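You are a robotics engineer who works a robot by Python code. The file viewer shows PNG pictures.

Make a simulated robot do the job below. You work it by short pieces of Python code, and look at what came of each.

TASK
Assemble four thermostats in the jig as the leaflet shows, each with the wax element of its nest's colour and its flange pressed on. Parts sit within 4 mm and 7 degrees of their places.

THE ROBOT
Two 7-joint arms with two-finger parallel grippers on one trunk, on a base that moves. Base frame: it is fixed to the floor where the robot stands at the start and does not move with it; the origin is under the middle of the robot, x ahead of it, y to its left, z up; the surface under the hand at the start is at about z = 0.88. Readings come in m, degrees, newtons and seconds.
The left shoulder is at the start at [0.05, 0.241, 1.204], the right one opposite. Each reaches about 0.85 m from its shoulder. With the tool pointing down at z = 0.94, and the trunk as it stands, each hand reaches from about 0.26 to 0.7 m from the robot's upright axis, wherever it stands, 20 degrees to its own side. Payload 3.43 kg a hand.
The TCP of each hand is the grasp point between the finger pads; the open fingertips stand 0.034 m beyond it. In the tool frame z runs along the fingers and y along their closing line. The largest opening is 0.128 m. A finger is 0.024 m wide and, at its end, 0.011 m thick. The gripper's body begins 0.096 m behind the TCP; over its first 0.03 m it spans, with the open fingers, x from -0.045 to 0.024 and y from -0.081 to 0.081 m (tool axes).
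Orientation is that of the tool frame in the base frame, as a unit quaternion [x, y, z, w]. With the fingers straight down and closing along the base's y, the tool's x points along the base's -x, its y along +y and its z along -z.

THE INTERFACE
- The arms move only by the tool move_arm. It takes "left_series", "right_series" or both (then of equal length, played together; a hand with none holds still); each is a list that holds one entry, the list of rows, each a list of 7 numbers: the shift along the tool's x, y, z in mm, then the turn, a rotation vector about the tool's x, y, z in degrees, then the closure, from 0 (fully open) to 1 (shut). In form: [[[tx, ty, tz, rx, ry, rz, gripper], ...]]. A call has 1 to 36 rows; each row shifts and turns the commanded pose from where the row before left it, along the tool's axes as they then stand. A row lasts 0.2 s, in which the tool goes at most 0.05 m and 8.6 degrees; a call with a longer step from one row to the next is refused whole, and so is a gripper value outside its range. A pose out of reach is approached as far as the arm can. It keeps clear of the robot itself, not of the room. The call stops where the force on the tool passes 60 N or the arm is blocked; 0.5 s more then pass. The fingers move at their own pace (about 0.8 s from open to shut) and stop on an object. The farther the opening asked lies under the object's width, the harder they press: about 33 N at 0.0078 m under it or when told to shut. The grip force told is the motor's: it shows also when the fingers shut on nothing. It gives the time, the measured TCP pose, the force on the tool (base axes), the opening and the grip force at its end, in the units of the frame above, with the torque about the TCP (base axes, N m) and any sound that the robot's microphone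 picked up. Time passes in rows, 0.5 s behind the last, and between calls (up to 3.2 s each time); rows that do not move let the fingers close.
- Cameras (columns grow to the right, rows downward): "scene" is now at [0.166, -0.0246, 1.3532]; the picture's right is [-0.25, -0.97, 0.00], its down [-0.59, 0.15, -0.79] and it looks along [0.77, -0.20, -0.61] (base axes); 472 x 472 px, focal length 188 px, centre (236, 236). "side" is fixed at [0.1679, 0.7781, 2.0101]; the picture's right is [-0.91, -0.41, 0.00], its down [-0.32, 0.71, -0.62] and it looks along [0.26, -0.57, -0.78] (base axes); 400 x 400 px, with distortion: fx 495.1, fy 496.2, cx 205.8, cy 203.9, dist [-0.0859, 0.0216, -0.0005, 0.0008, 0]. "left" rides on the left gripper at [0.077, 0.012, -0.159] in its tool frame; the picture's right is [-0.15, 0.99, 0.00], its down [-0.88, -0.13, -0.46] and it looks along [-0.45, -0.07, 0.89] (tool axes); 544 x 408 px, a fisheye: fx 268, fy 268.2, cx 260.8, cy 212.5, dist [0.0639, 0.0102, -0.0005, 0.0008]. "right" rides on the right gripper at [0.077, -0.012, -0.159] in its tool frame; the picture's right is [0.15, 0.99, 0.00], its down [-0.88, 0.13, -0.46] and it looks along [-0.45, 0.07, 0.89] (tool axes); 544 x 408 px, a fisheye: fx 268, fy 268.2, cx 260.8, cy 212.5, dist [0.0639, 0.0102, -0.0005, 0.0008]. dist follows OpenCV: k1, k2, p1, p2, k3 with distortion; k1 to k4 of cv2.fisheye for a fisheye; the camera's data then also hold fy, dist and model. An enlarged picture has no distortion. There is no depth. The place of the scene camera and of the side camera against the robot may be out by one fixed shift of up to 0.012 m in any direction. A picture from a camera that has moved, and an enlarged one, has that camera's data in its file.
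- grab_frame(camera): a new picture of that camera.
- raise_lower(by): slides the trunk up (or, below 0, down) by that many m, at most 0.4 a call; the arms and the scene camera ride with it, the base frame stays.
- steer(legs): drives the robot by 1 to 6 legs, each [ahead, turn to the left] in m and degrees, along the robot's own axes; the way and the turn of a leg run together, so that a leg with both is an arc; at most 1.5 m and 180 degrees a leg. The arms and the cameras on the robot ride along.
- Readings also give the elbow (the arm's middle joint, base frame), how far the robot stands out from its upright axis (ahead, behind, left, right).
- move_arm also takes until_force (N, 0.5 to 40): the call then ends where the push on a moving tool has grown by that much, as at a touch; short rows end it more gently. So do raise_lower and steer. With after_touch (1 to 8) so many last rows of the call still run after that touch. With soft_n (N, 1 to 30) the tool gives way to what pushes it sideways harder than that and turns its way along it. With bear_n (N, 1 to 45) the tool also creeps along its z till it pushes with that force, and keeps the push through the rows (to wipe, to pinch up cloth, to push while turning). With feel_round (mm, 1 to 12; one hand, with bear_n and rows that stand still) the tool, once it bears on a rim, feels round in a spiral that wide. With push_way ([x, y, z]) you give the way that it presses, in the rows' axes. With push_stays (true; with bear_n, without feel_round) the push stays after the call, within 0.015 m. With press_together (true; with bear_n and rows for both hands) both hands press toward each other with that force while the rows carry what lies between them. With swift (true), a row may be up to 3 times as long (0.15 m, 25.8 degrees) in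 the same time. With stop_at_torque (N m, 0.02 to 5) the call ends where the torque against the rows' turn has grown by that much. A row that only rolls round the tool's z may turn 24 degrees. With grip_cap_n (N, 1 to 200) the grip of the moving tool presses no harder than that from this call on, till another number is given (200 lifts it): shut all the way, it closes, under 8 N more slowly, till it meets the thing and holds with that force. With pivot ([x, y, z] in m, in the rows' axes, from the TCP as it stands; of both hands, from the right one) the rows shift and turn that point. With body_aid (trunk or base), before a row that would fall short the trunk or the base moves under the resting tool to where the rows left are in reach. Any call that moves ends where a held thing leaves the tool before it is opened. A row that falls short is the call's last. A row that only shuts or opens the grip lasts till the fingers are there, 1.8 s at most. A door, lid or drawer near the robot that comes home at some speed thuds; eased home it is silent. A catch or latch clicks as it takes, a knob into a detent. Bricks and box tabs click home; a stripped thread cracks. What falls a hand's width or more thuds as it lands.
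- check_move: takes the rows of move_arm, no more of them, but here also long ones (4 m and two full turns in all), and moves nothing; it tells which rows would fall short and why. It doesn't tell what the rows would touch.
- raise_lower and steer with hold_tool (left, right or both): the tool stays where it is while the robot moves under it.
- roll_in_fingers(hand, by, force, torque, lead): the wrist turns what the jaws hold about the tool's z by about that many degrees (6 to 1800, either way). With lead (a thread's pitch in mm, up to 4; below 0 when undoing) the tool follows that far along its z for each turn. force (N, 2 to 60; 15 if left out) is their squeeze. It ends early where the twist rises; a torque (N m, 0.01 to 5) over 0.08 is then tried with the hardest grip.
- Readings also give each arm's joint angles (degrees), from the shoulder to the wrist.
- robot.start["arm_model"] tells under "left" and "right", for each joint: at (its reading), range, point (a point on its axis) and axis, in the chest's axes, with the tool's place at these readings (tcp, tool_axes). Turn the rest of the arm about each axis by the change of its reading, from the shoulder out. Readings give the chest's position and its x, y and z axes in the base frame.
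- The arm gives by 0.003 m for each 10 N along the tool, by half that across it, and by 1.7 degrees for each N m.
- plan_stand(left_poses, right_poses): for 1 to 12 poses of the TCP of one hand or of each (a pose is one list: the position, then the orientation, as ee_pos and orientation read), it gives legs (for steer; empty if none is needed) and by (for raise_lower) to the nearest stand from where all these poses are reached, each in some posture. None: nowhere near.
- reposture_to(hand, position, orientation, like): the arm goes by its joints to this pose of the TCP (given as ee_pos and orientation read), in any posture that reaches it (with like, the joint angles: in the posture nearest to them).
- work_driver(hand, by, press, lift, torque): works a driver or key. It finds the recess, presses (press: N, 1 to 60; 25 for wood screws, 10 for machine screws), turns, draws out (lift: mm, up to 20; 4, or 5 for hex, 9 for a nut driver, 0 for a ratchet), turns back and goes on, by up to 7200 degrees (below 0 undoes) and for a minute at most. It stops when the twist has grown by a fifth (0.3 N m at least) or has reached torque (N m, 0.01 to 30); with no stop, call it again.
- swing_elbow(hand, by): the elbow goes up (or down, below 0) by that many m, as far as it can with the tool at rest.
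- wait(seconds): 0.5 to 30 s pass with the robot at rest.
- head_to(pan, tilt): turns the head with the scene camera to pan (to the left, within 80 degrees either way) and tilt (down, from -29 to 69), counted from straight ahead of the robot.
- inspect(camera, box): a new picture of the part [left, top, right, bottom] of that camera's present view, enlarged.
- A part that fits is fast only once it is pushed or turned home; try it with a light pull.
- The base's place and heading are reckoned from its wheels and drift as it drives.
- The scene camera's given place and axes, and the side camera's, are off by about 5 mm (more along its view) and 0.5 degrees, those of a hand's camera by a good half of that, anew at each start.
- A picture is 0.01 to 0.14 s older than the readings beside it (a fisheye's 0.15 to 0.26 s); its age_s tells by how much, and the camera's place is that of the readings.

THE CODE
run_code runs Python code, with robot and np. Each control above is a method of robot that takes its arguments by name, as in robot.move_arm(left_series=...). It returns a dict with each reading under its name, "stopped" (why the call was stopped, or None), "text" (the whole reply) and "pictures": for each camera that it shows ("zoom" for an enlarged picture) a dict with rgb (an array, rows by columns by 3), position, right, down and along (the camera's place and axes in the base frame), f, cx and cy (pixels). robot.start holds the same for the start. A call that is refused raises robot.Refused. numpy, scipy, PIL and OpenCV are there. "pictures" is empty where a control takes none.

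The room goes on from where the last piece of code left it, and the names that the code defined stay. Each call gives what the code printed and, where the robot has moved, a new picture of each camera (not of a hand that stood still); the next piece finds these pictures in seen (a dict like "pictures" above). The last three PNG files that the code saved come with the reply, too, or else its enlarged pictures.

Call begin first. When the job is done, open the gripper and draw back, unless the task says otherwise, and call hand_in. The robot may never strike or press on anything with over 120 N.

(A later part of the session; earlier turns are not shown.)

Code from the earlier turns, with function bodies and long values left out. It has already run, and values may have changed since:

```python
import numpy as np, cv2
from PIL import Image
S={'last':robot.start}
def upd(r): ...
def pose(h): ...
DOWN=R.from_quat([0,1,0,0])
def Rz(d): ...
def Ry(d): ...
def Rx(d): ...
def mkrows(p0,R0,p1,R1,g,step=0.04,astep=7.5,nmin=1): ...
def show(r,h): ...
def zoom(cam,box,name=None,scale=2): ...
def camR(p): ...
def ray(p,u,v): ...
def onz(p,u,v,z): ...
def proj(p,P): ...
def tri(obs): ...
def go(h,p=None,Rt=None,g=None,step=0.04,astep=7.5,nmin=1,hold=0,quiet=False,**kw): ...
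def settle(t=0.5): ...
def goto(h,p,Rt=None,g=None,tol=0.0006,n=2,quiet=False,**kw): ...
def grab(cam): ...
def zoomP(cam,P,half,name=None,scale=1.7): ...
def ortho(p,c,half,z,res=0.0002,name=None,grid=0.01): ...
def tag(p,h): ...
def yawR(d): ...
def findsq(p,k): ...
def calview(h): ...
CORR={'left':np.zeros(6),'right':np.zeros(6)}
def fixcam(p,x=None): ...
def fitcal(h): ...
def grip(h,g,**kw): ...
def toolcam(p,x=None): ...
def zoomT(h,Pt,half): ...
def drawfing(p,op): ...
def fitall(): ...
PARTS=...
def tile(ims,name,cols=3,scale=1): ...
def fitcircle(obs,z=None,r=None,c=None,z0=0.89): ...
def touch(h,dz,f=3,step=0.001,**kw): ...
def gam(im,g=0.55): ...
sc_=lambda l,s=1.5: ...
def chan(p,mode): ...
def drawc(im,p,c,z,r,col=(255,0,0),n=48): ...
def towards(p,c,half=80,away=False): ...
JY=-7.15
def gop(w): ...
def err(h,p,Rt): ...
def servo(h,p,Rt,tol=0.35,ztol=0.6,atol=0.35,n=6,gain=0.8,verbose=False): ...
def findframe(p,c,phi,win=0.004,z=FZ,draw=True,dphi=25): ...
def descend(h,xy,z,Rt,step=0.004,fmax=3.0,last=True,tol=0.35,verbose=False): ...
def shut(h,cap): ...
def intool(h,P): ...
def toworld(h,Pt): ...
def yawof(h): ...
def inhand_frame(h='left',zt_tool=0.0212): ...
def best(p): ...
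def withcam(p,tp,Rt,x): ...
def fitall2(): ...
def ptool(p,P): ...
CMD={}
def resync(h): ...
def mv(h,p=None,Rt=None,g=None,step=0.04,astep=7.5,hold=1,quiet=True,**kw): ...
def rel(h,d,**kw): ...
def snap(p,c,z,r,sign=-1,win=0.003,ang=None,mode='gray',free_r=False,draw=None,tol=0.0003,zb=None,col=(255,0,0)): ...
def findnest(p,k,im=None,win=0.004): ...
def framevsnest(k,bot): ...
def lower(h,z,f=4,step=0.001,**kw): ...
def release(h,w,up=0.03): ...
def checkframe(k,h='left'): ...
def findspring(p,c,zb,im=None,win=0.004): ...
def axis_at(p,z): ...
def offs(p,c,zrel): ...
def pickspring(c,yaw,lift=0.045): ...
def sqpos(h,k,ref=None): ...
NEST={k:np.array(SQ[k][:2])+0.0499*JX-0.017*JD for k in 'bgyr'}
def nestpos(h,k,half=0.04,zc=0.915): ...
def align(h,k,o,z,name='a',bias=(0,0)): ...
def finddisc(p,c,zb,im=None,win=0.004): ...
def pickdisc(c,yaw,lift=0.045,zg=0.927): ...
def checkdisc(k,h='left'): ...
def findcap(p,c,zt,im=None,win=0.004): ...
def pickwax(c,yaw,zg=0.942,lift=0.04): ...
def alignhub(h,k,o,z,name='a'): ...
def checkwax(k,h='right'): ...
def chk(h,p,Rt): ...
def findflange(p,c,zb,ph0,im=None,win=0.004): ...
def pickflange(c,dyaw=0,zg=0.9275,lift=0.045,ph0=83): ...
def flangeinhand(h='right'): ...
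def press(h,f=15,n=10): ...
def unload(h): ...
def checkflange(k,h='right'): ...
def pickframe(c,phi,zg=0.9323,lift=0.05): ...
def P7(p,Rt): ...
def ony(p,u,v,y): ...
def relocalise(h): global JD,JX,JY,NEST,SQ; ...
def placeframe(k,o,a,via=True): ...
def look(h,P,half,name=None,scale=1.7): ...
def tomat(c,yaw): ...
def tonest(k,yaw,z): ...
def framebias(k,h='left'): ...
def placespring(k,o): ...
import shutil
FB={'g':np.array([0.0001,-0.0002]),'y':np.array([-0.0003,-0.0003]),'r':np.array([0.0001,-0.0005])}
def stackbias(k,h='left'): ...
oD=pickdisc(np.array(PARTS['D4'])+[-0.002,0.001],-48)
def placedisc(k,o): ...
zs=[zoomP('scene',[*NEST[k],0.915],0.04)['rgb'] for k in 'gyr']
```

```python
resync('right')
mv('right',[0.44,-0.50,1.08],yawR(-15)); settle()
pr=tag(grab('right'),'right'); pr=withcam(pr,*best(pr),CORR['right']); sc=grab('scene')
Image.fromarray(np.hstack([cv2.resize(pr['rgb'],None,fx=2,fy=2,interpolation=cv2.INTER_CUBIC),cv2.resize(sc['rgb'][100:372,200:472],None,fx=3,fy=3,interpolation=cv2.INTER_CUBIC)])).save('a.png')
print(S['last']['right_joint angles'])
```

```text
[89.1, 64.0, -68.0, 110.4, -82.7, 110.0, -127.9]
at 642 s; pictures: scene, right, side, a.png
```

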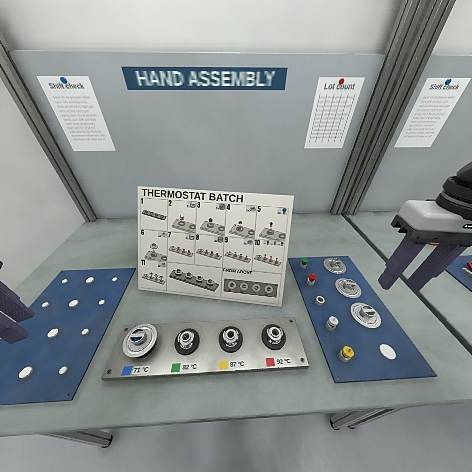

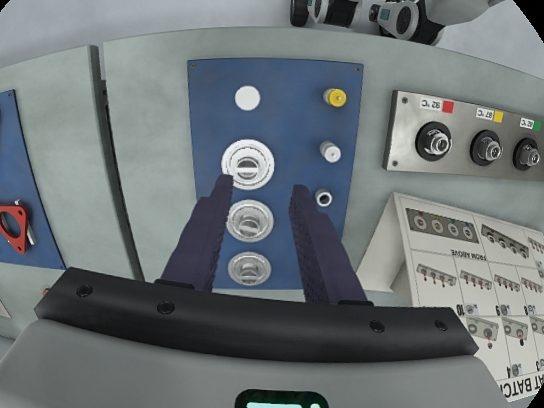

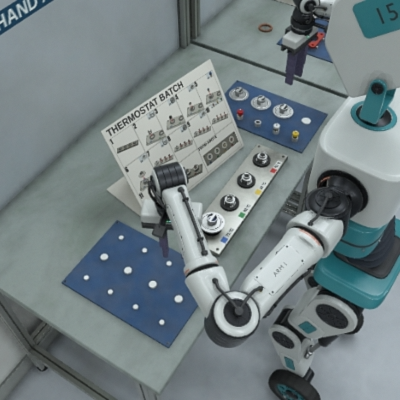

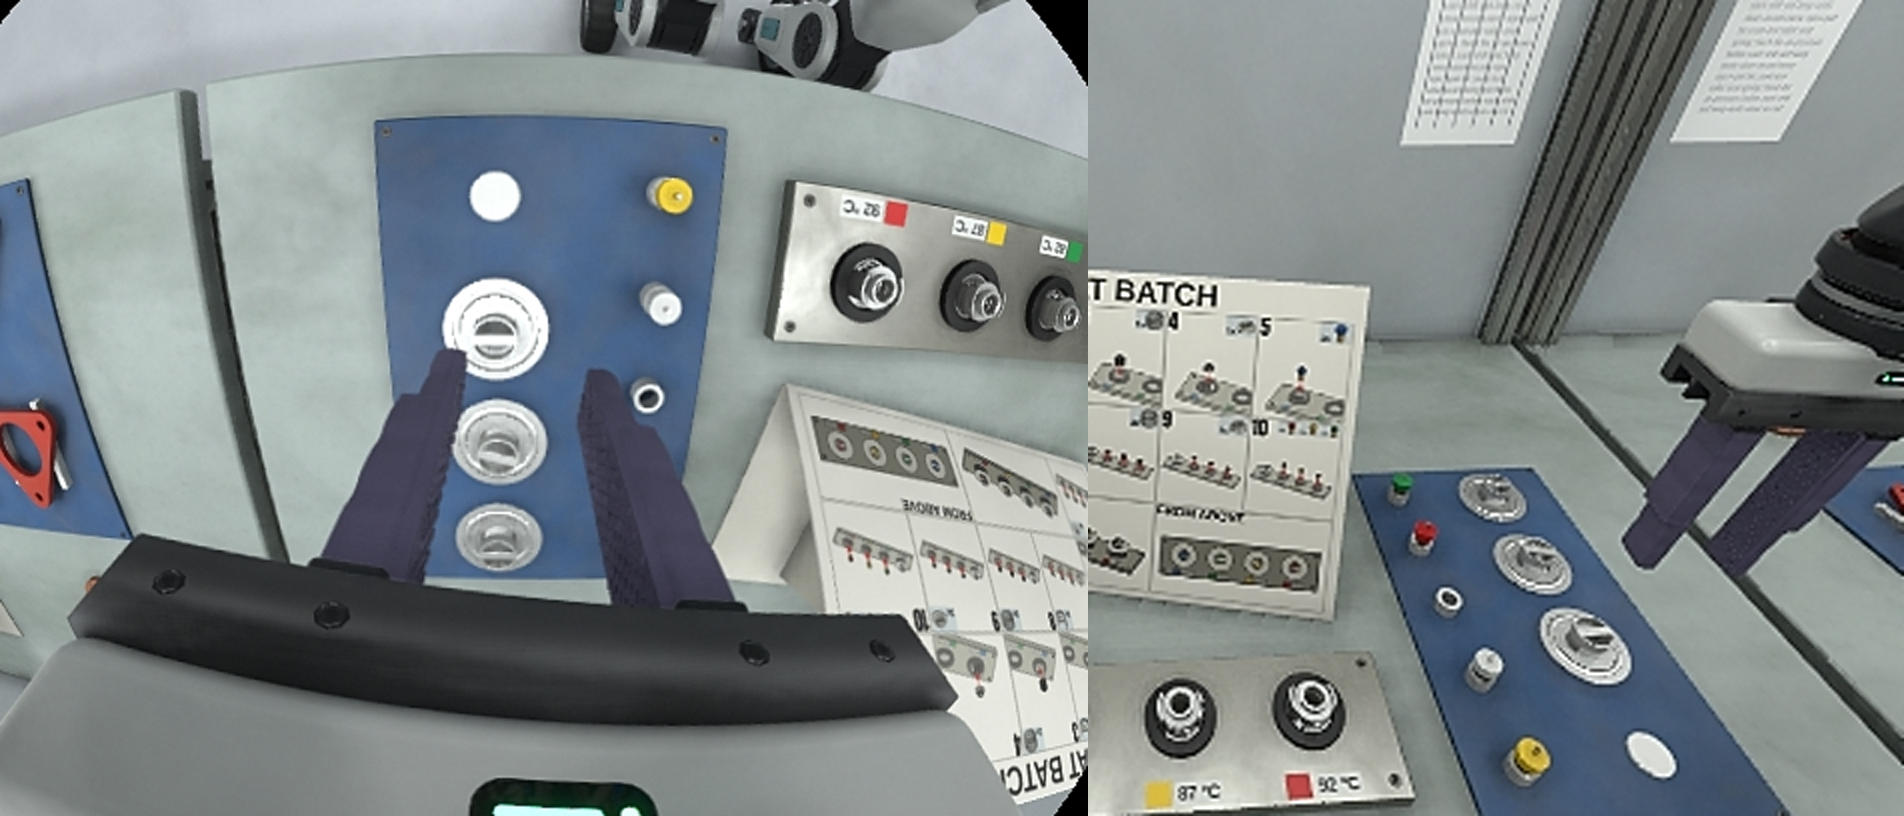

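```python
BR=onz(pr,393.3,192.3,0.882); BK=onz(pr,353,289,0.882); print('BR',BR,onz(sc,282,306,0.882),'back',BK)
n=np.cross(ray(pr,393.3,192.3),ray(pr,413,306)); d=ray(sc,294,195.7); o=np.array(sc['position']); TR=o+d*((pr['position']-o)@n)/(d@n); print('TR',TR)
BL=onz(sc,138,290,0.882); print('BL',BL)
u=(BL-BR)/np.linalg.norm(BL-BR)
LEAF=np.array([BR+(TR-BR)*t+u*s for t in np.linspace(0,1,60) for s in np.linspace(0,0.42,85)])
def clear(p,Rt):
    q=Rt.inv().apply(LEAF-np.array(p))
    def box(lo,hi): return np.linalg.norm(np.maximum(np.maximum(np.array(lo)-q,q-np.array(hi)),0),axis=1).min()
    return np.round([box([-0.045,-0.081,-0.165],[0.03,0.081,-0.096]),box([0.03,-0.035,-0.20],[0.105,0.035,-0.14]),box([-0.055,-0.055,-0.30],[0.055,0.055,-0.165]),box([-0.013,-0.045,-0.096],[0.013,0.045,0.034])],3)
for k in ('Wr','Wg'):
    for yaw in (-187,-140,-97,-60,-40,-7,10,25,45,65,83):
        print(k,yaw,np.min([clear([*PARTS[k],z],yawR(yaw)) for z in (0.942,0.96,0.985)],0))
```

```text
BR [ 0.52692795 -0.30933812  0.882     ] [ 0.52715523 -0.32074201  0.882     ] back [ 0.71209796 -0.36182724  0.882     ]
TR [ 0.65954826 -0.36167839  1.14653161]
BL [0.65455965 0.08248473 0.882     ]
Wr -187 [0.004 0.041 0.023 0.043]
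Wr -140 [0.041 0.    0.034 0.057]
Wr -97 [0.046 0.    0.023 0.071]
Wr -60 [0.008 0.039 0.028 0.047]
Wr -40 [0.004 0.053 0.037 0.043]
Wr -7 [0.    0.076 0.023 0.043]
Wr 10 [0.    0.089 0.015 0.045]
Wr 25 [0.01  0.1   0.024 0.049]
Wr 45 [0.031 0.114 0.036 0.06 ]
Wr 65 [0.044 0.12  0.036 0.074]
Wr 83 [0.031 0.11  0.023 0.071]
Wg -187 [0.    0.052 0.02  0.043]
Wg -140 [0.007 0.018 0.    0.044]
Wg -97 [0.045 0.    0.02  0.071]
Wg -60 [0.031 0.    0.006 0.07 ]
Wg -40 [0.013 0.016 0.003 0.057]
Wg -7 [0.    0.046 0.02  0.043]
Wg 10 [0.    0.058 0.018 0.044]
Wg 25 [0.    0.07  0.01  0.043]
Wg 45 [0.    0.086 0.    0.046]
Wg 65 [0.023 0.1   0.015 0.058]
Wg 83 [0.03  0.105 0.02  0.071]
at 642 s; pictures: none, as the robot has not moved
```

```python
mv('right',[*PARTS['Wy'],1.01],yawR(JY))
oW=pickwax(np.array(PARTS['Wy'])+[0.0005,-0.001],JY); shutil.copy('a.png','b.png')
assert np.hypot(*oW[:2])<0.0015 and 0.017<S['last']['right_opening']<0.021
def placewax(k,o,Rt):
    h='right'
    tip=Rt.apply(o)[:2]
    mv(h,[*(NEST[k]-tip),1.02],Rt); mv(h,[*(NEST[k]-tip),1.005],step=0.02)
    ims=alignhub(h,k,o,[0.99,0.985,0.982])
    r=lower(h,0.954,2.5)
    p=look(h,[*NEST[k],0.928],0.032); tile([ims[0],ims[-1],p['rgb']],'a',3)
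    assert r['stopped'] and CMD[h][0][2]<0.9605
    release(h,0.034,0.04); im,bF,bC=checkwax(k); FB[k]=0.5*(FB[k]+bF) if np.linalg.norm(bF)<0.0012 else FB[k]; tile([ims[0],p['rgb'],im],'a',3)
mv('right',np.r_[CMD['right'][0][:2],1.02])
o=oW.copy(); o[2]=0.056
placewax('y',o,yawR(JY))
```

```text
cap [ 0.38498375 -0.40484192] 0.009895757808061876 0.97
off [-1.01169921 -0.62937415] 0.97
z cmd [ 0.3842 -0.4053  0.942 ] read [ 0.3844 -0.4057  0.9413] F [-1.2, 0.0, 0.3] T [0.01, 0.03, 0.0] open 0.0355
off [0.25541231 1.15726117] 0.95
right t 651.3 pos [0.3845, -0.4054, 0.9416] q [0.061, 0.998, 0.001, 0.0] F [1.6, 0.7, 0.1] T [0.01, -0.02, -0.01] open 0.0193 gf 8.4 stop None
inhand [-0.08006855 -0.13479896 25.79997846] 0.009896977481629288 0.88 0.0193
bore-nest [-0.07  0.21] 0.69
nest [ 0.4589 -0.1625] d [-1.27 -0.48] tilt [-0.02  0.04]
nest [ 0.4592 -0.1615] d [0.   0.86] tilt [0.01 0.24]
nest [ 0.4597 -0.1617] d [0.63 0.06] tilt [0.02 0.2 ]
STOP stopped in row 27 (right hand): the force on the tool changed by as much as was asked; the commanded pose now  | [ 0.4596 -0.1603  0.9575] [-0.2, 0.0, -0.6]
z cmd [ 0.4599 -0.1608  0.9578] read [ 0.4597 -0.1603  0.9576] F [0.7, 0.5, 0.5] T [-0.01, 0.01, -0.02] open 0.0192
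y frame [-0.6  0. ] yaw err -0.5 1.97 cap [0.46 0.44] 0.98
at 672 s; pictures: scene, right, side, b.png, a.png
```

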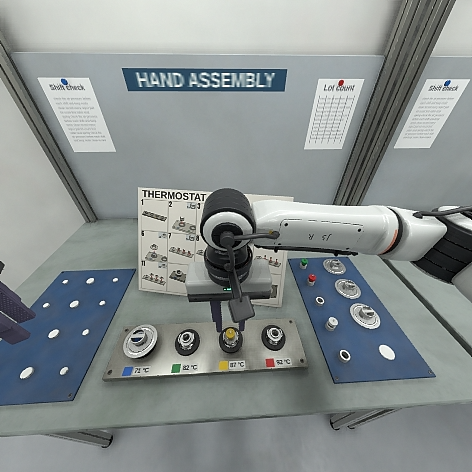

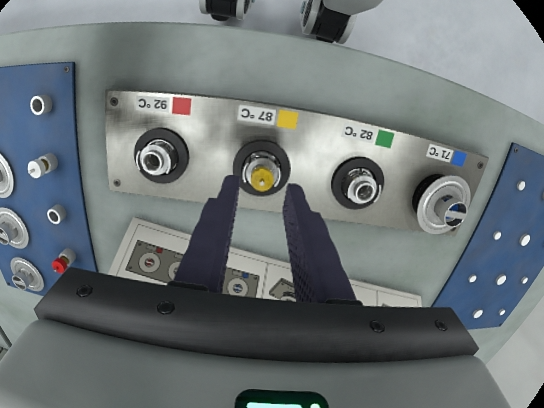

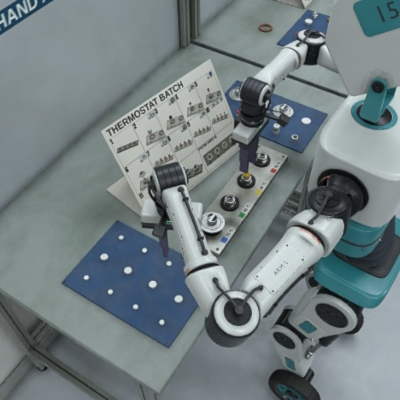

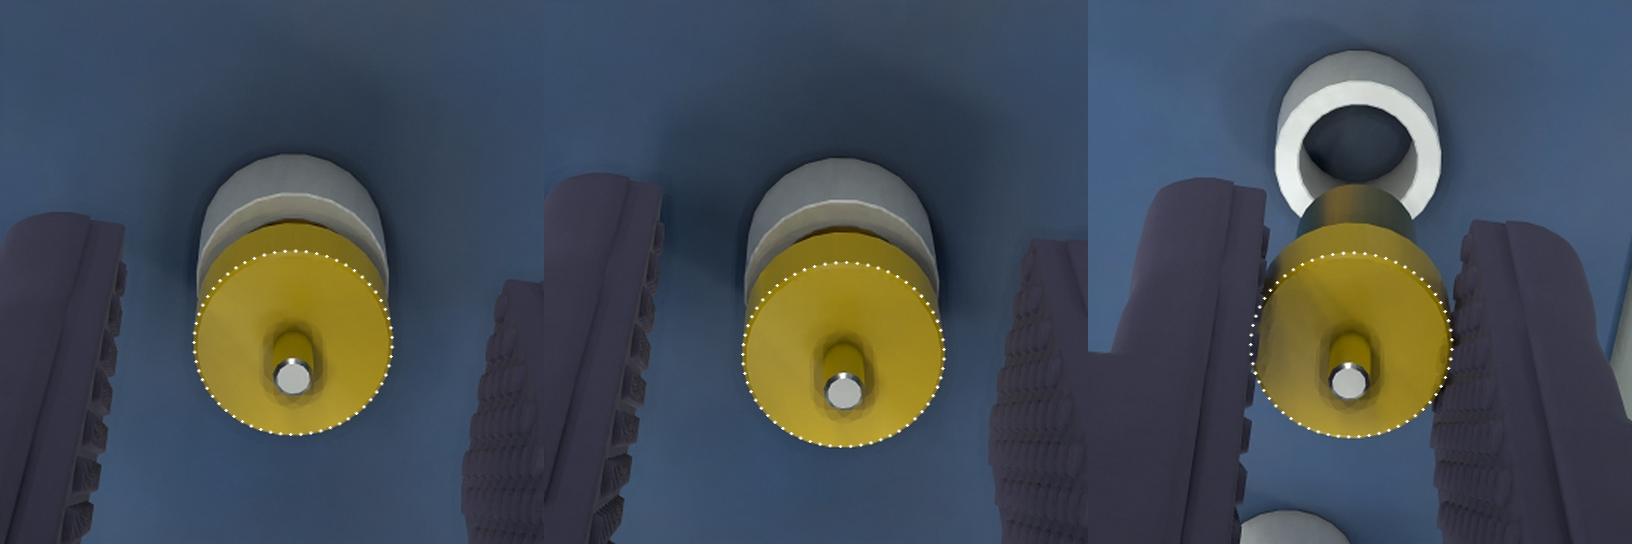

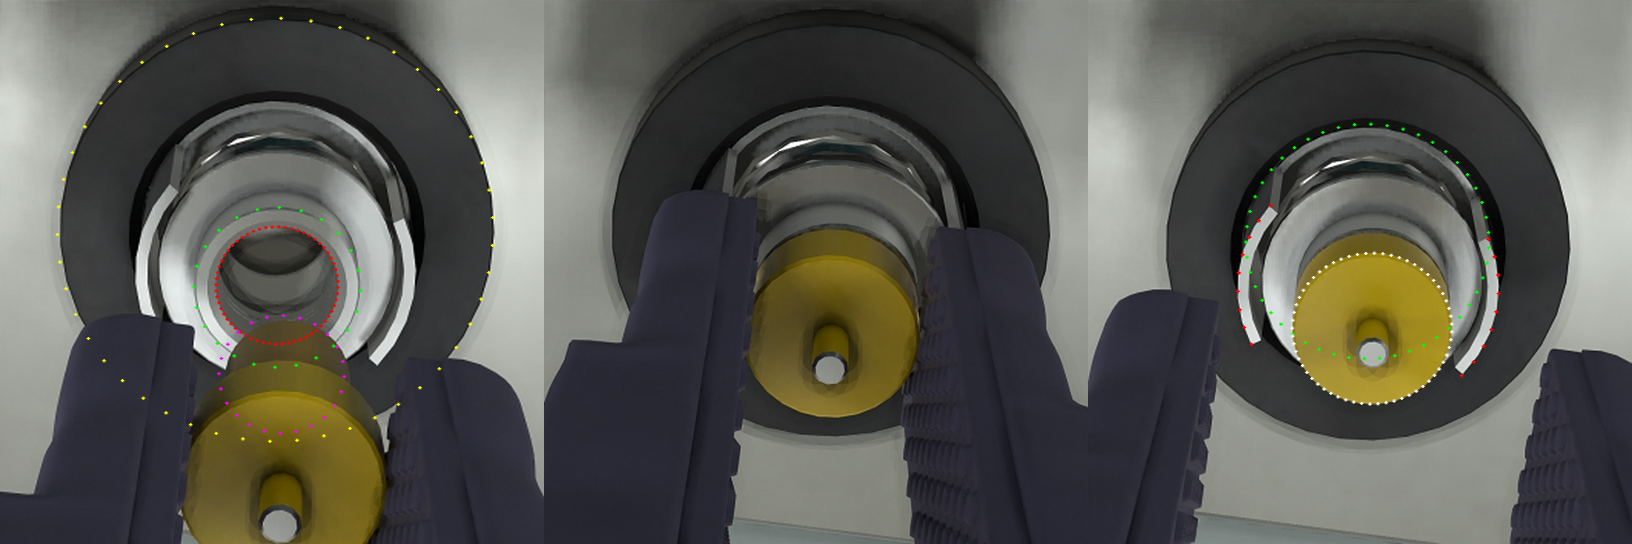

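```python
mv('right',np.r_[CMD['right'][0][:2],1.03]); mv('right',[0.45,-0.53,1.03])
def spin(h,yaws,lean=0):
    for y in yaws:
        Rt=Rz(y)*Ry(-lean)*DOWN; t=chk(h,CMD[h][0],Rt)
        assert t.startswith('every'),t
        r=mv(h,None,Rt); assert not r['stopped']
    print(S['last'][h+'_joint angles'])
spin('right',[-97,-187,-285])
for k,yaw,lean in [('Wr',70,0),('Wr',75,10),('Wg',80,0),('Wg',80,10),('Wg',80,14)]:
    Rt=Rz(yaw)*Ry(-lean)*DOWN; tip=Rt.apply([0,0,0.03])
    print(k,yaw,lean,np.min([clear([*(PARTS[k]-tip[:2]),z],Rt) for z in (0.942,0.96,0.985,1.02)],0),chk('right',[*(PARTS[k]-tip[:2]),0.942],Rt)[:200])
```

```text
[85.1, 68.1, -73.8, 108.8, -88.3, 101.7, 135.3]
Wr 70 0 [0.044 0.119 0.034 0.076] every row is in reach
Wr 75 10 [0.063 0.145 0.065 0.08 ] every row is in reach
Wg 80 0 [0.03  0.105 0.02  0.065] every row is in reach
Wg 80 10 [0.055 0.134 0.056 0.082] every row is in reach
Wg 80 14 [0.064 0.145 0.07  0.085] every row is in reach
at 684 s; pictures: scene, right, side
```

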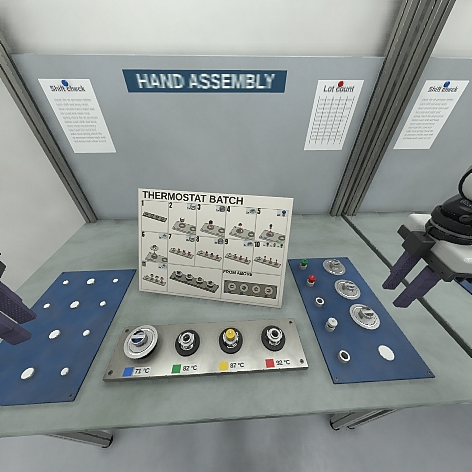

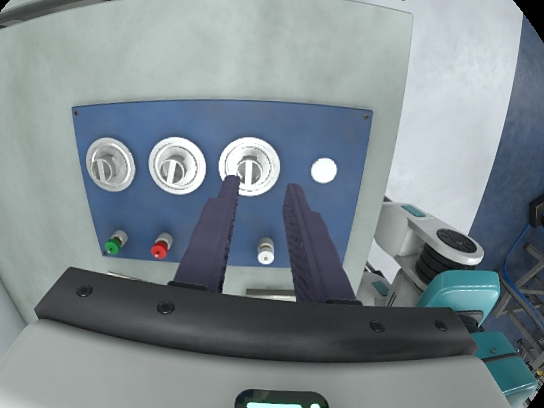

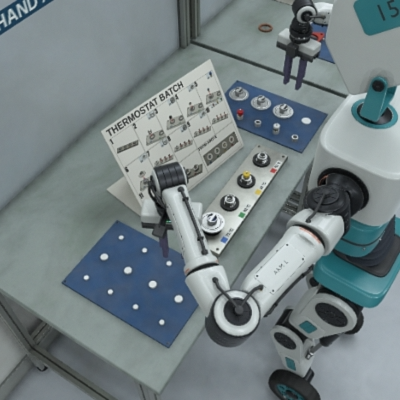

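```python
def pickwax2(c,Rt,zg=0.9425,lift=0.04):
    h='right'; tip=Rt.apply([0,0,0.03])[:2]; c=np.array(c)
    mv(h,[c[0],-0.50,1.0],Rt); r=mv(h,[*(c-tip),0.98],step=0.01,until_force=4); assert not r['stopped']; settle()
    def dd(p,c): return c-(p['tp']+p['tR'].apply([0,0,0.03]))[:2]
    p=look(h,[*c,0.91],0.028); im0=p['rgb'].copy(); c,r,i=findcap(p,c,0.9162,im0); print('cap',c,r,i)
    tile([im0],'a',1); assert i>0.5
    r=mv(h,np.r_[CMD[h][0][:2]+dd(p,c),0.955],step=0.005,until_force=4); assert not r['stopped']; settle()
    p=look(h,[*c,0.91],0.028); im0=p['rgb'].copy(); c,r,i=findcap(p,c,0.9162,im0,0.002); d=dd(p,c); print('off',d*1000,i)
    tile([im0],'a',1); assert i>0.5 and np.linalg.norm(d)<0.002
    mv(h,np.r_[CMD[h][0][:2]+d,0.952],step=0.01)
    r=lower(h,zg,3,step=0.002); assert not r['stopped']
    p=look(h,[*c,0.91],0.028); im1=p['rgb'].copy(); c,r,i=findcap(p,c,0.9162,im1,0.002); d=dd(p,c); print('off',d*1000,i); dz=p['tp'][2]-0.9162
    tile([im0,im1],'a',2); assert np.linalg.norm(d)<0.0015
    shut(h,10)
    r=rel(h,[0,0,0.018],step=0.003,until_force=6); assert not r['stopped']
    rel(h,[0,0,lift-0.018],step=0.015); settle()
    p=look(h,[*c,0.91+lift],0.028); zt=p['tp'][2]-dz; im2=p['rgb'].copy(); c,r,i=findcap(p,c,zt,im2,0.003)
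    drawc(im2,p,c,zt-0.0302,0.0065,(255,0,255),24); drawc(im2,p,c,zt+0.008,0.0018,(255,0,0),8)
    o=ptool(p,[*c,zt-0.0302]); print('inhand cap',ptool(p,[*c,zt])*1000,'foot',o*1000,r,i,S['last'][h+'_opening']); tile([im0,im1,im2],'a',3)
    return o
def leanR(y,l=8): return Rz(y)*Ry(-l)*DOWN
grip('right',gop(0.036))
oW=pickwax2(np.array(PARTS['Wr'])+[0.001,-0.001],leanR(77))
```

```text
cap [ 0.58800293 -0.42933578] 0.009875286737198048 1.0
off [0.79359738 0.04123515] 0.98
z cmd [ 0.5876 -0.4334  0.9425] read [ 0.588  -0.4334  0.9427] F [0.1, 0.4, 0.7] T [-0.02, 0.0, 0.03] open 0.036
off [-0.54097117  0.13661008] 0.97
right t 697.8 pos [0.588, -0.4333, 0.9428] q [-0.621, 0.781, 0.042, 0.052] F [-0.1, 0.1, 0.0] T [-0.02, -0.03, 0.02] open 0.019 gf 9.0 stop None
inhand cap [-0.50626879 -0.17458621 26.69048644] foot [ 3.52724709 -0.20185941 56.6199035 ] 0.009899745966362634 0.84 0.019
at 701 s; pictures: scene, right, side, a.png
```

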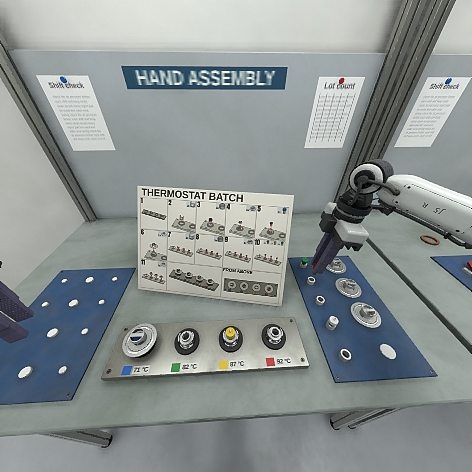

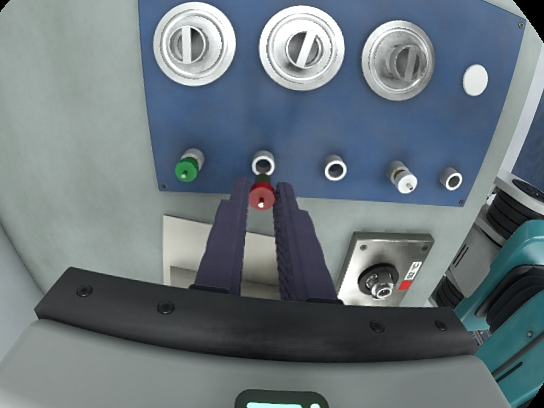

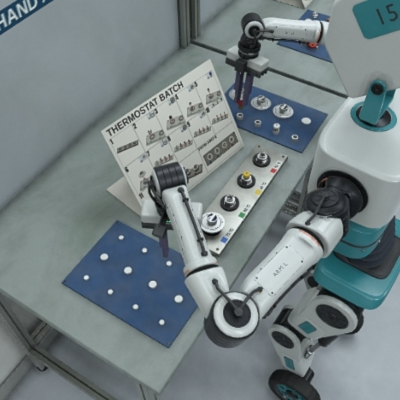

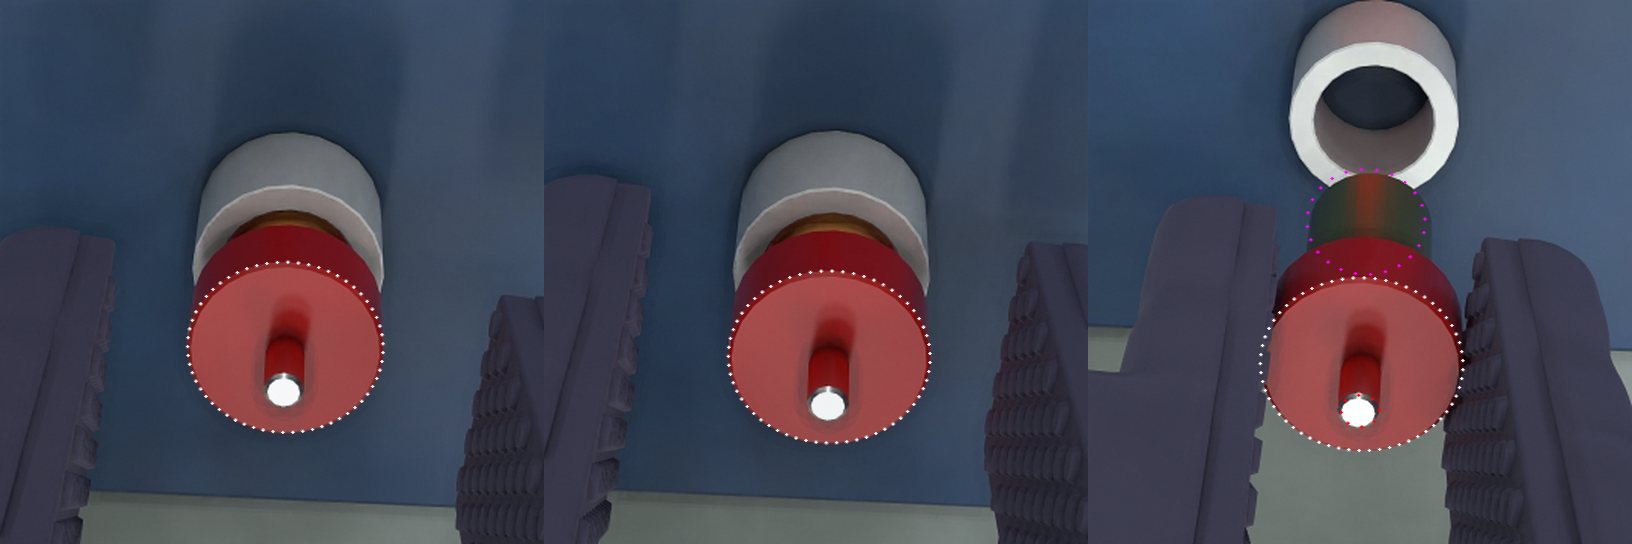

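```python
oW=oW+[-0.0002,0.0004,0]
mv('right',[0.58,-0.50,1.01],step=0.02); mv('right',[0.45,-0.53,1.03])
spin('right',[-187,-97,JY],8)
print(chk('right',[*NEST['r'],0.957],leanR(JY)), chk('right',[*NEST['g'],0.957],leanR(JY)))
mv('right',[0.43,-0.40,1.02])
placewax('r',oW,leanR(JY))
```

```text
[85.6, 73.4, -73.6, 115.9, -91.0, 95.2, -141.4]
every row is in reach every row is in reach
bore-nest [-0.53 -0.85] 0.85
nest [ 0.4481 -0.262 ] d [-0.25 -2.08] tilt [ 7.97 -1.1 ]
nest [ 0.4478 -0.2616] d [-0.15  0.49] tilt [ 7.98 -1.13]
nest [ 0.4485 -0.2611] d [0.77 0.51] tilt [ 8.1  -1.06]
STOP stopped in row 26 (right hand): the force on the tool changed by as much as was asked; the commanded pose now  | [ 0.4446 -0.2605  0.958 ] [0.9, 0.2, 0.5]
z cmd [ 0.4449 -0.2606  0.9584] read [ 0.4447 -0.2604  0.958 ] F [-0.1, 0.1, 0.1] T [-0.01, 0.01, 0.03] open 0.019
r frame [-0.35 -0.55] yaw err 0.0 1.98 cap [ 0.68 -0.7 ] 0.98
at 729 s; pictures: scene, right, side, a.png
```

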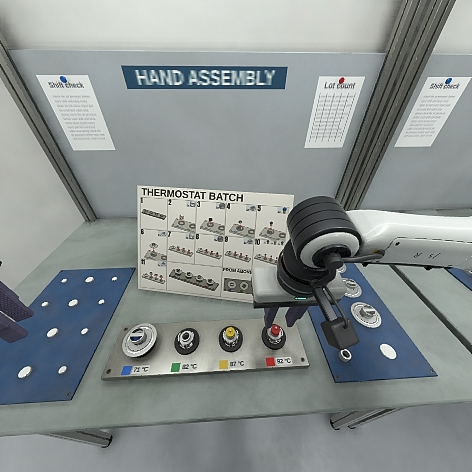

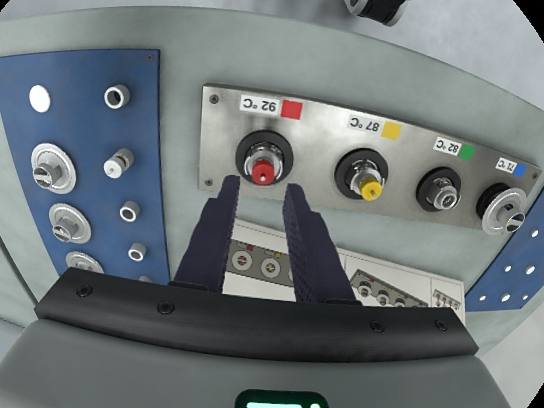

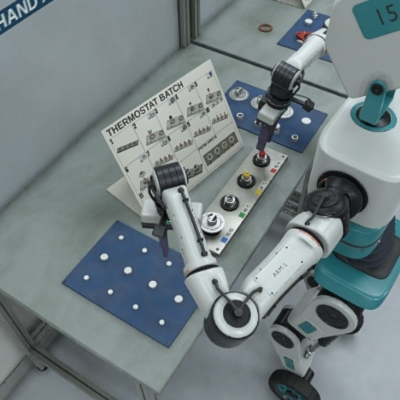

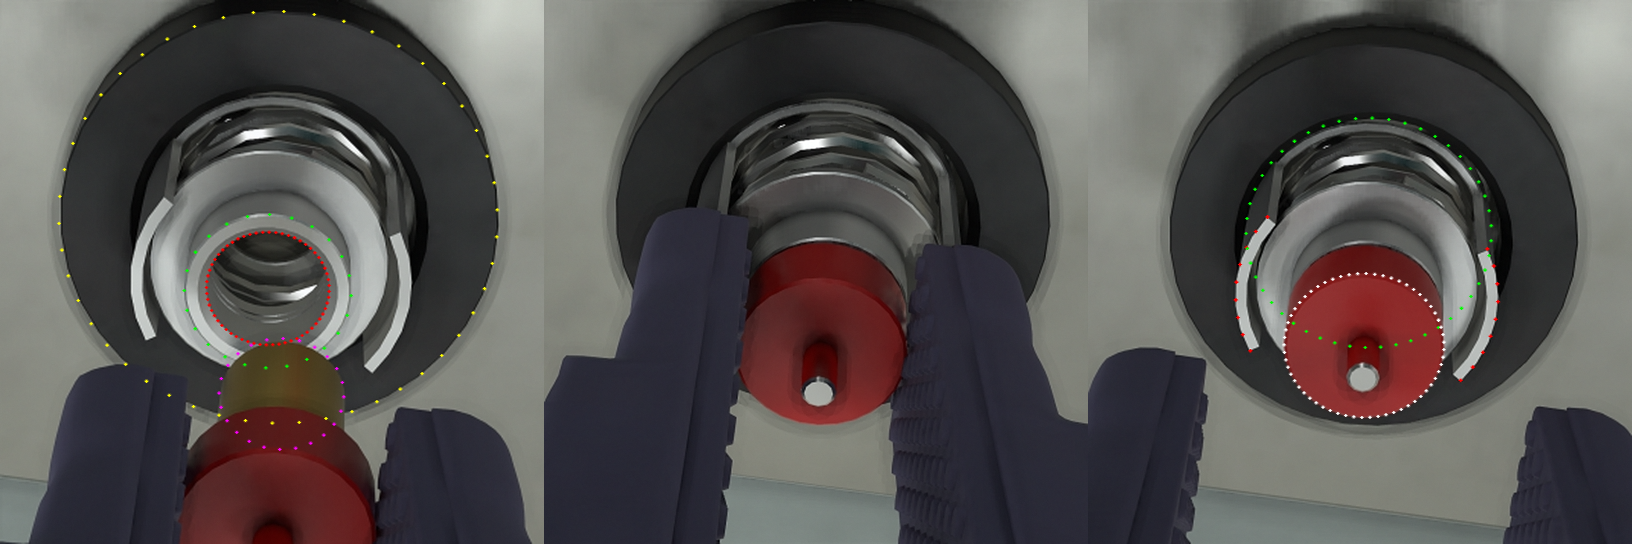

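```python
mv('right',np.r_[CMD['right'][0][:2],1.03]); mv('right',[0.45,-0.53,1.03],yawR(JY),g=gop(0.036))
spin('right',[-97,-187,-280])
oW=pickwax2([0.6555,-0.4375],leanR(80))
```

```text
[89.0, 68.4, -77.5, 108.2, -86.6, 101.0, 129.5]
cap [ 0.65556499 -0.43640937] 0.009912584465218038 0.92
off [ 0.21276685 -0.22862473] 0.89
z cmd [ 0.6552 -0.4408  0.9425] read [ 0.655  -0.4409  0.9427] F [0.1, -1.0, 0.0] T [-0.01, 0.02, -0.01] open 0.0361
off [-0.04580907 -0.45903899] 0.89
right t 752.9 pos [0.655, -0.441, 0.9428] q [-0.643, 0.763, 0.046, 0.051] F [0.3, -0.5, 0.0] T [0.0, -0.03, 0.04] open 0.0193 gf 8.6 stop None
inhand cap [-0.13865463 -0.14032177 26.50078819] foot [ 3.9999725  -0.23292609 56.41572075] 0.009897063631255067 0.68 0.0193
at 756 s; pictures: scene, right, side, a.png
```

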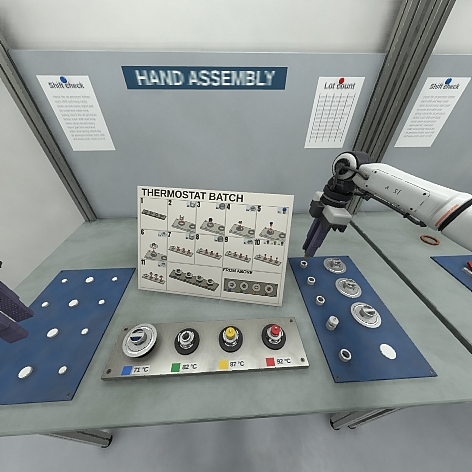

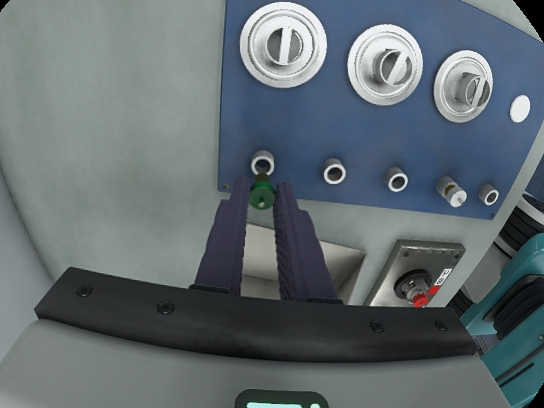

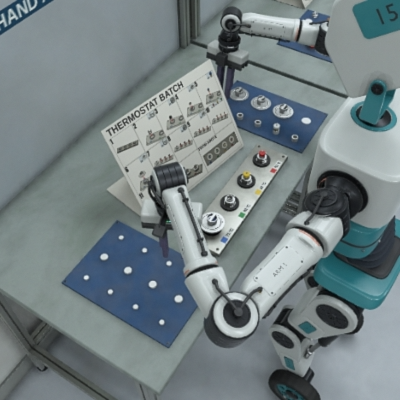

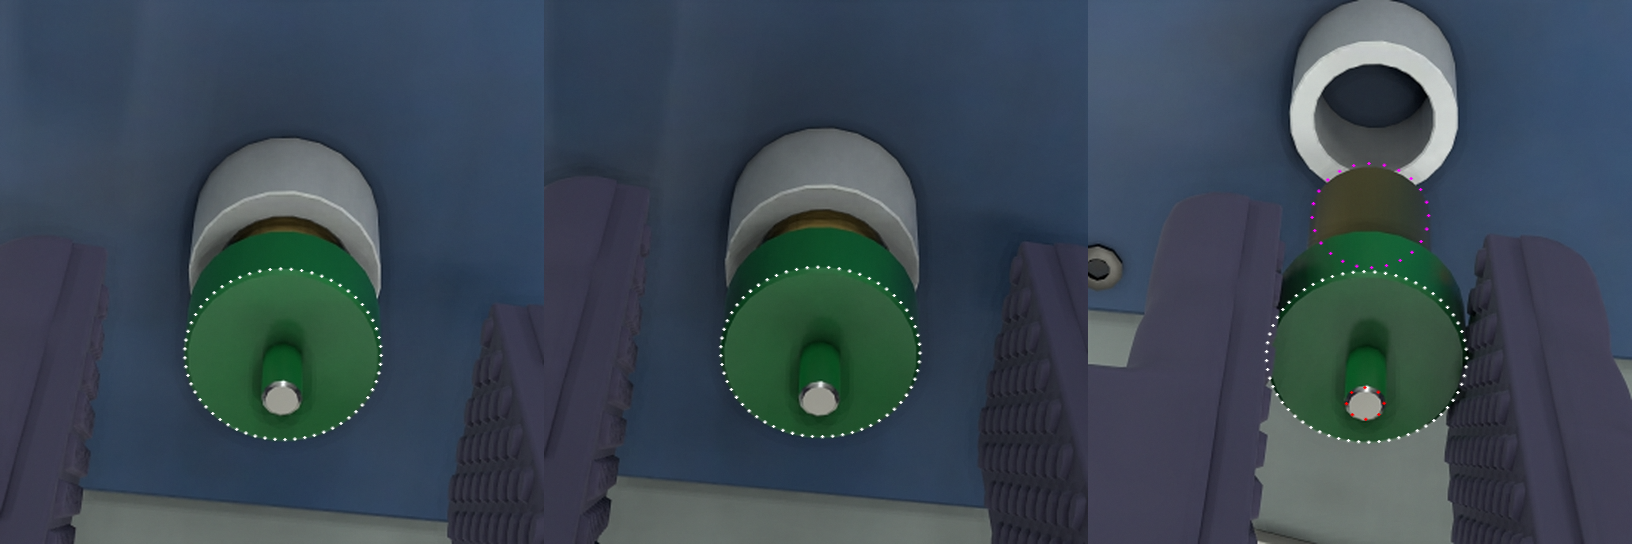

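```python
mv('right',[0.645,-0.51,1.01],step=0.02); mv('right',[0.45,-0.53,1.03])
spin('right',[-187,-97,JY],8)
mv('right',[0.43,-0.40,1.025]); mv('right',[0.45,-0.2,1.025])
placewax('g',oW,leanR(JY))
```

```text
[82.2, 73.2, -70.9, 115.8, -91.9, 95.3, -141.6]
bore-nest [ 0.23 -0.32] 0.89
nest [ 0.4719 -0.0622] d [-0.17  0.58] tilt [ 7.82 -0.75]
nest [ 0.4724 -0.0625] d [ 0.78 -0.43] tilt [ 7.93 -0.64]
nest [ 0.4719 -0.0629] d [-0.38 -0.3 ] tilt [ 7.89 -0.83]
STOP stopped in row 26 (right hand): the force on the tool changed by as much as was asked; the commanded pose now  | [ 0.4689 -0.0628  0.9585] [-0.1, -0.7, -0.3]
z cmd [ 0.4688 -0.0635  0.9589] read [ 0.4689 -0.0628  0.9585] F [-0.4, 0.0, -0.6] T [0.0, -0.01, 0.01] open 0.0193
g frame [-0.15 -0.15] yaw err -0.2 1.97 cap [ 1.08 -0.71] 1.0
at 786 s; pictures: scene, right, side, a.png
```

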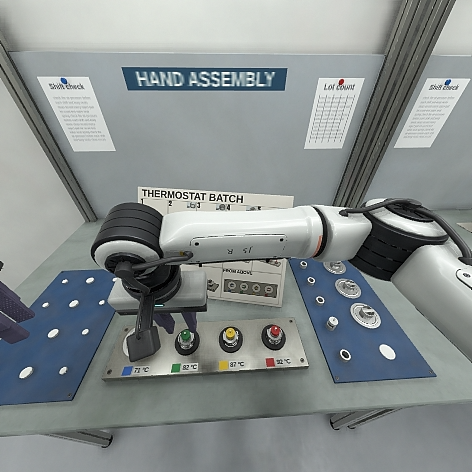

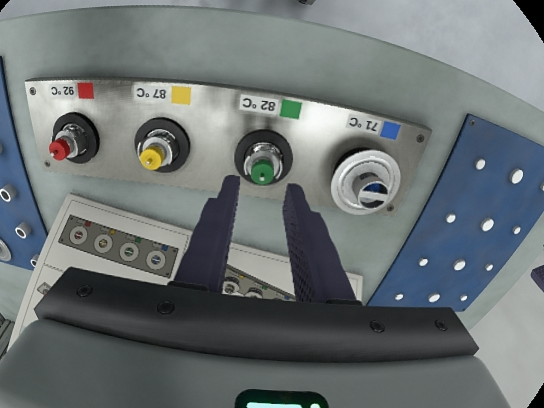

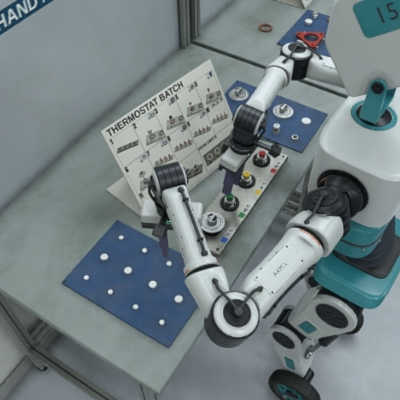

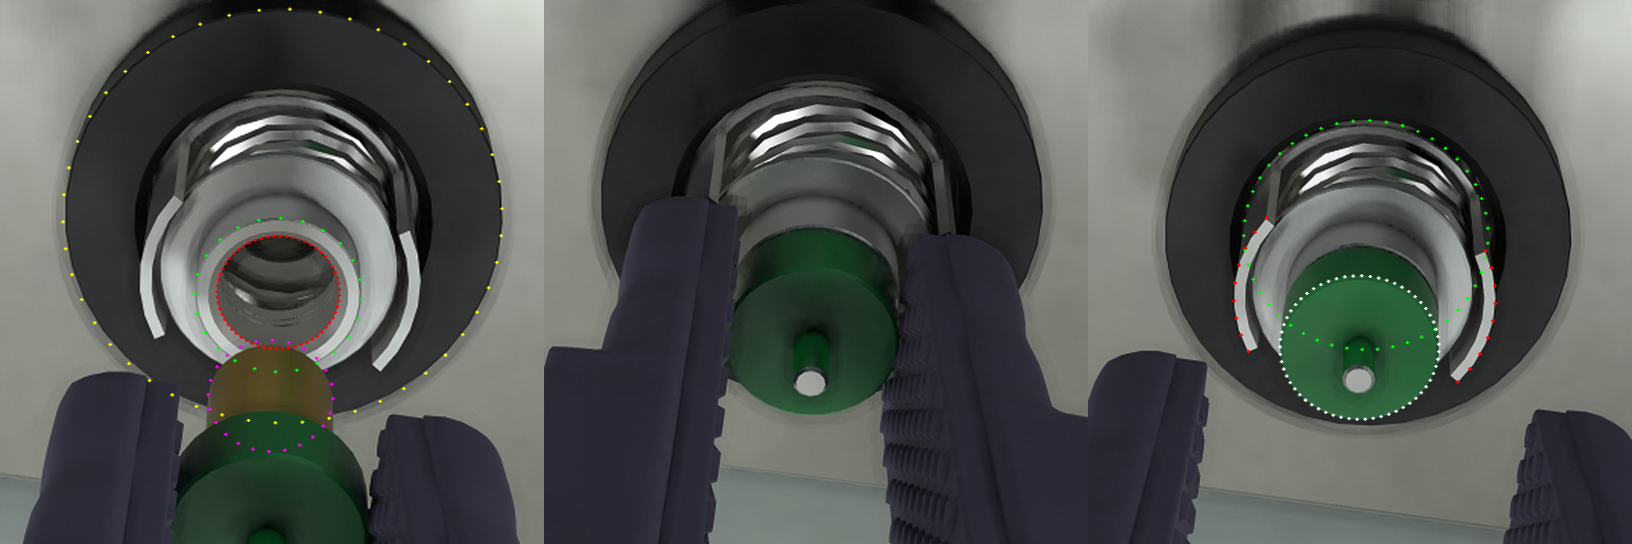

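```python
def toflange(c,ph):
    h='right'; mv(h,np.r_[CMD[h][0][:2],1.03]); mv(h,[0.43,-0.40,1.03],yawR(JY),g=gop(0.042)); mv(h,[c[0]-0.03,c[1],1.01],yawR(ph-90)); mv(h,[*c,0.99])
toflange(PARTS['L2'],83)
oL,aL=pickflange(np.array(PARTS['L2'])+[0.0,0.0],zg=0.9285); shutil.copy('a.png','b.png')
oL,im=flangeinhand(); tile([im],'a',1)
```

```text
flange [ 0.46355222 -0.5204778 ] 0.82 0.87 83.0 1.69 [80.5, 66.1, -80.1, 108.1, -93.7, 92.1, -141.9]
z cmd [ 0.4634 -0.5203  0.9315] read [ 0.4631 -0.5184  0.9318] F [0.2, 0.2, 0.1] T [0.01, -0.03, 0.0] open 0.0422
off [ 0.33328015 -1.29323922] 0.73 0.83 82.75 1.2
right t 798.7 pos [0.463, -0.521, 0.9289] q [0.061, 0.998, -0.002, 0.004] F [0.3, 0.2, 0.3] T [-0.03, 0.01, 0.02] open 0.0284 gf 23.3 stop None
inhand [ 0.21839856 -0.10953985 38.70054341] [-0.08905862 -0.13307529 18.10206161] 0.65 0.86 bar vs y 0.22031796964093076 1.13 0.0284
plate [ 0.36 -0.13 38.47] 0.97 ring [ 0.07 -0.16 17.87] 0.85
at 802 s; pictures: scene, right, side, b.png, a.png
```

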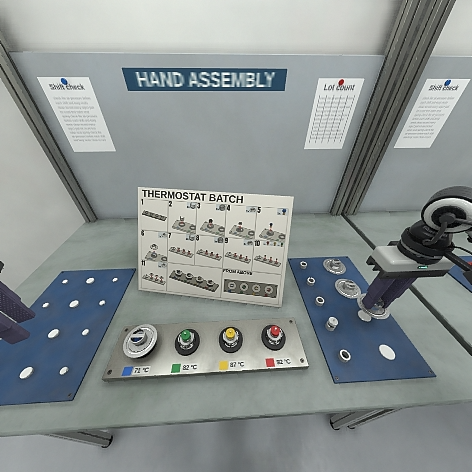

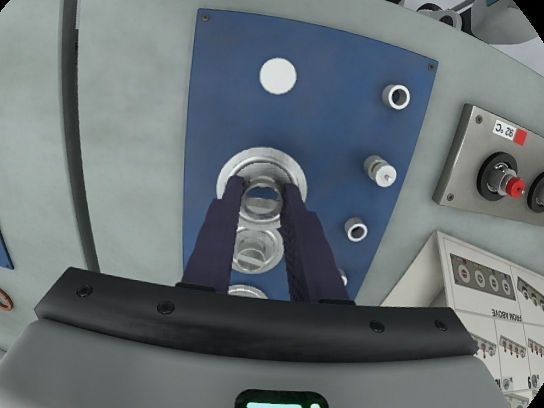

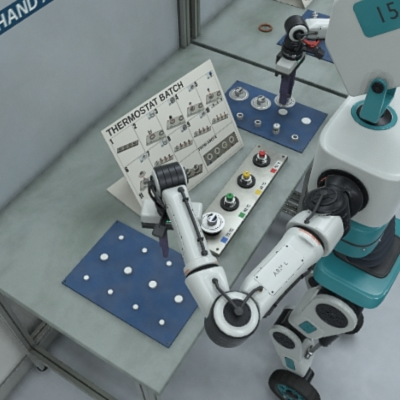

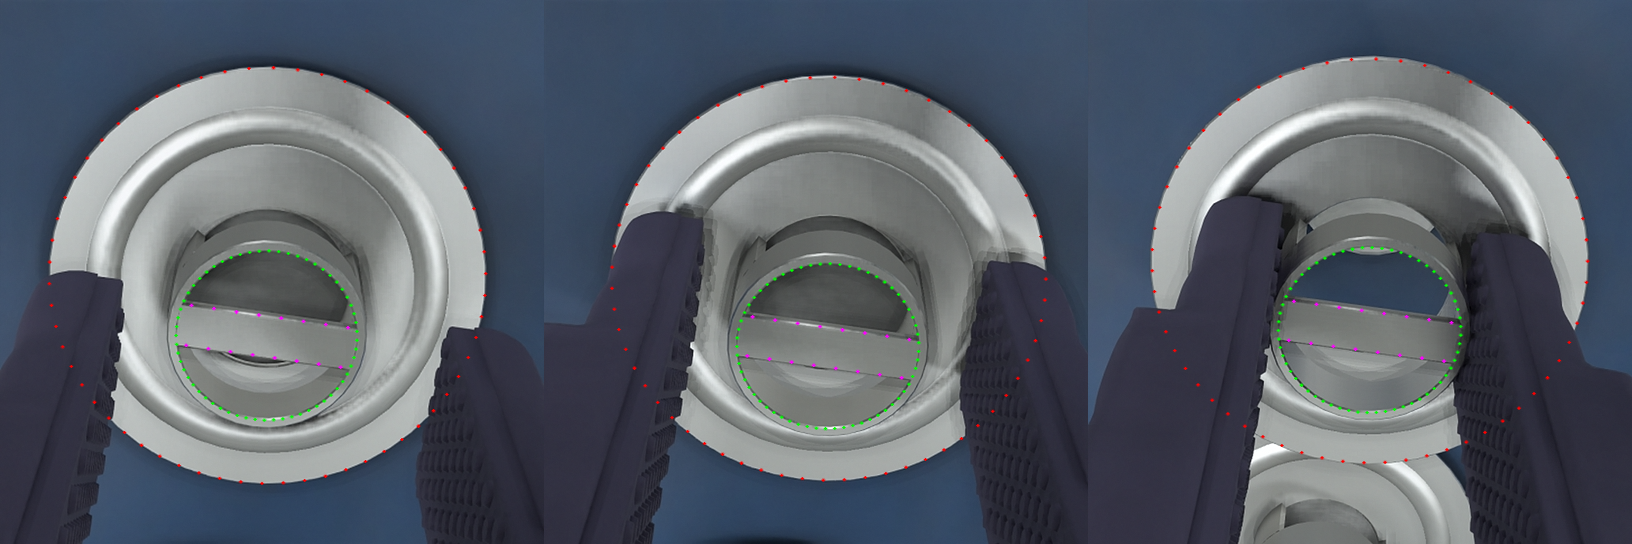

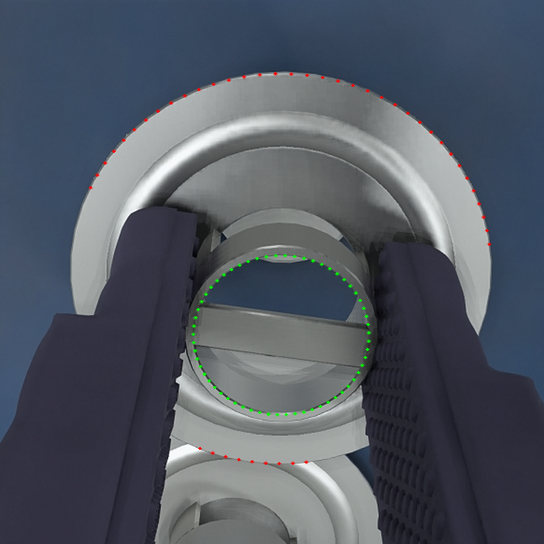

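```python
def setflange(k,o,a):
    h='right'; ob=o+[0,0,0.003]
    mv(h,np.r_[CMD[h][0][:2],1.025]); mv(h,[0.43,-0.42,1.025],yawR(JY-a)); mv(h,[0.44,NEST['r'][1],1.025]); mv(h,[*NEST[k],1.02]); mv(h,[*NEST[k],1.005],step=0.02)
    ims=align(h,k,ob,[0.992,0.982,0.973,0.969],bias=FB[k])
    r=lower(h,0.955,3)
    p,nc=nestpos(h,k,0.045,0.925); print('off',(nc+FB[k]-(p['tp']+p['tR'].apply(ob))[:2])*1000,'plate top z',(p['tp']+p['tR'].apply(o))[2])
    tile([ims[0],ims[-1],p['rgb']],'a',3); return r
print(FB)
r=setflange('g',oL,0)
```

```text
{'g': array([-0.000025, -0.000175]), 'y': array([-0.00045, -0.00015]), 'r': array([-0.000125, -0.000525])}
nest [ 0.4718 -0.0628] d [-0.23 -0.25] tilt [-0.2  -0.02]
nest [ 0.4712 -0.0626] d [-0.75  0.2 ] tilt [-0.14 -0.03]
nest [ 0.4713 -0.0629] d [ 0.25 -0.34] tilt [-0.3  0. ]
nest [ 0.4712 -0.0625] d [0.08 0.66] tilt [-0.22  0.05]
STOP stopped in row 13 (right hand): the force on the tool changed by as much as was asked; the commanded pose now  | [ 0.4731 -0.0629  0.9611] [-0.5, -0.3, 1.8]
SOUND heard: snap
z cmd [ 0.4723 -0.0626  0.9606] read [ 0.4731 -0.0629  0.9611] F [0.1, 0.7, 0.9] T [-0.03, -0.01, 0.01] open 0.0284
off [-0.353953   -0.04348843] plate top z 0.9221139615499409
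at 817 s; pictures: scene, right, side, a.png
```

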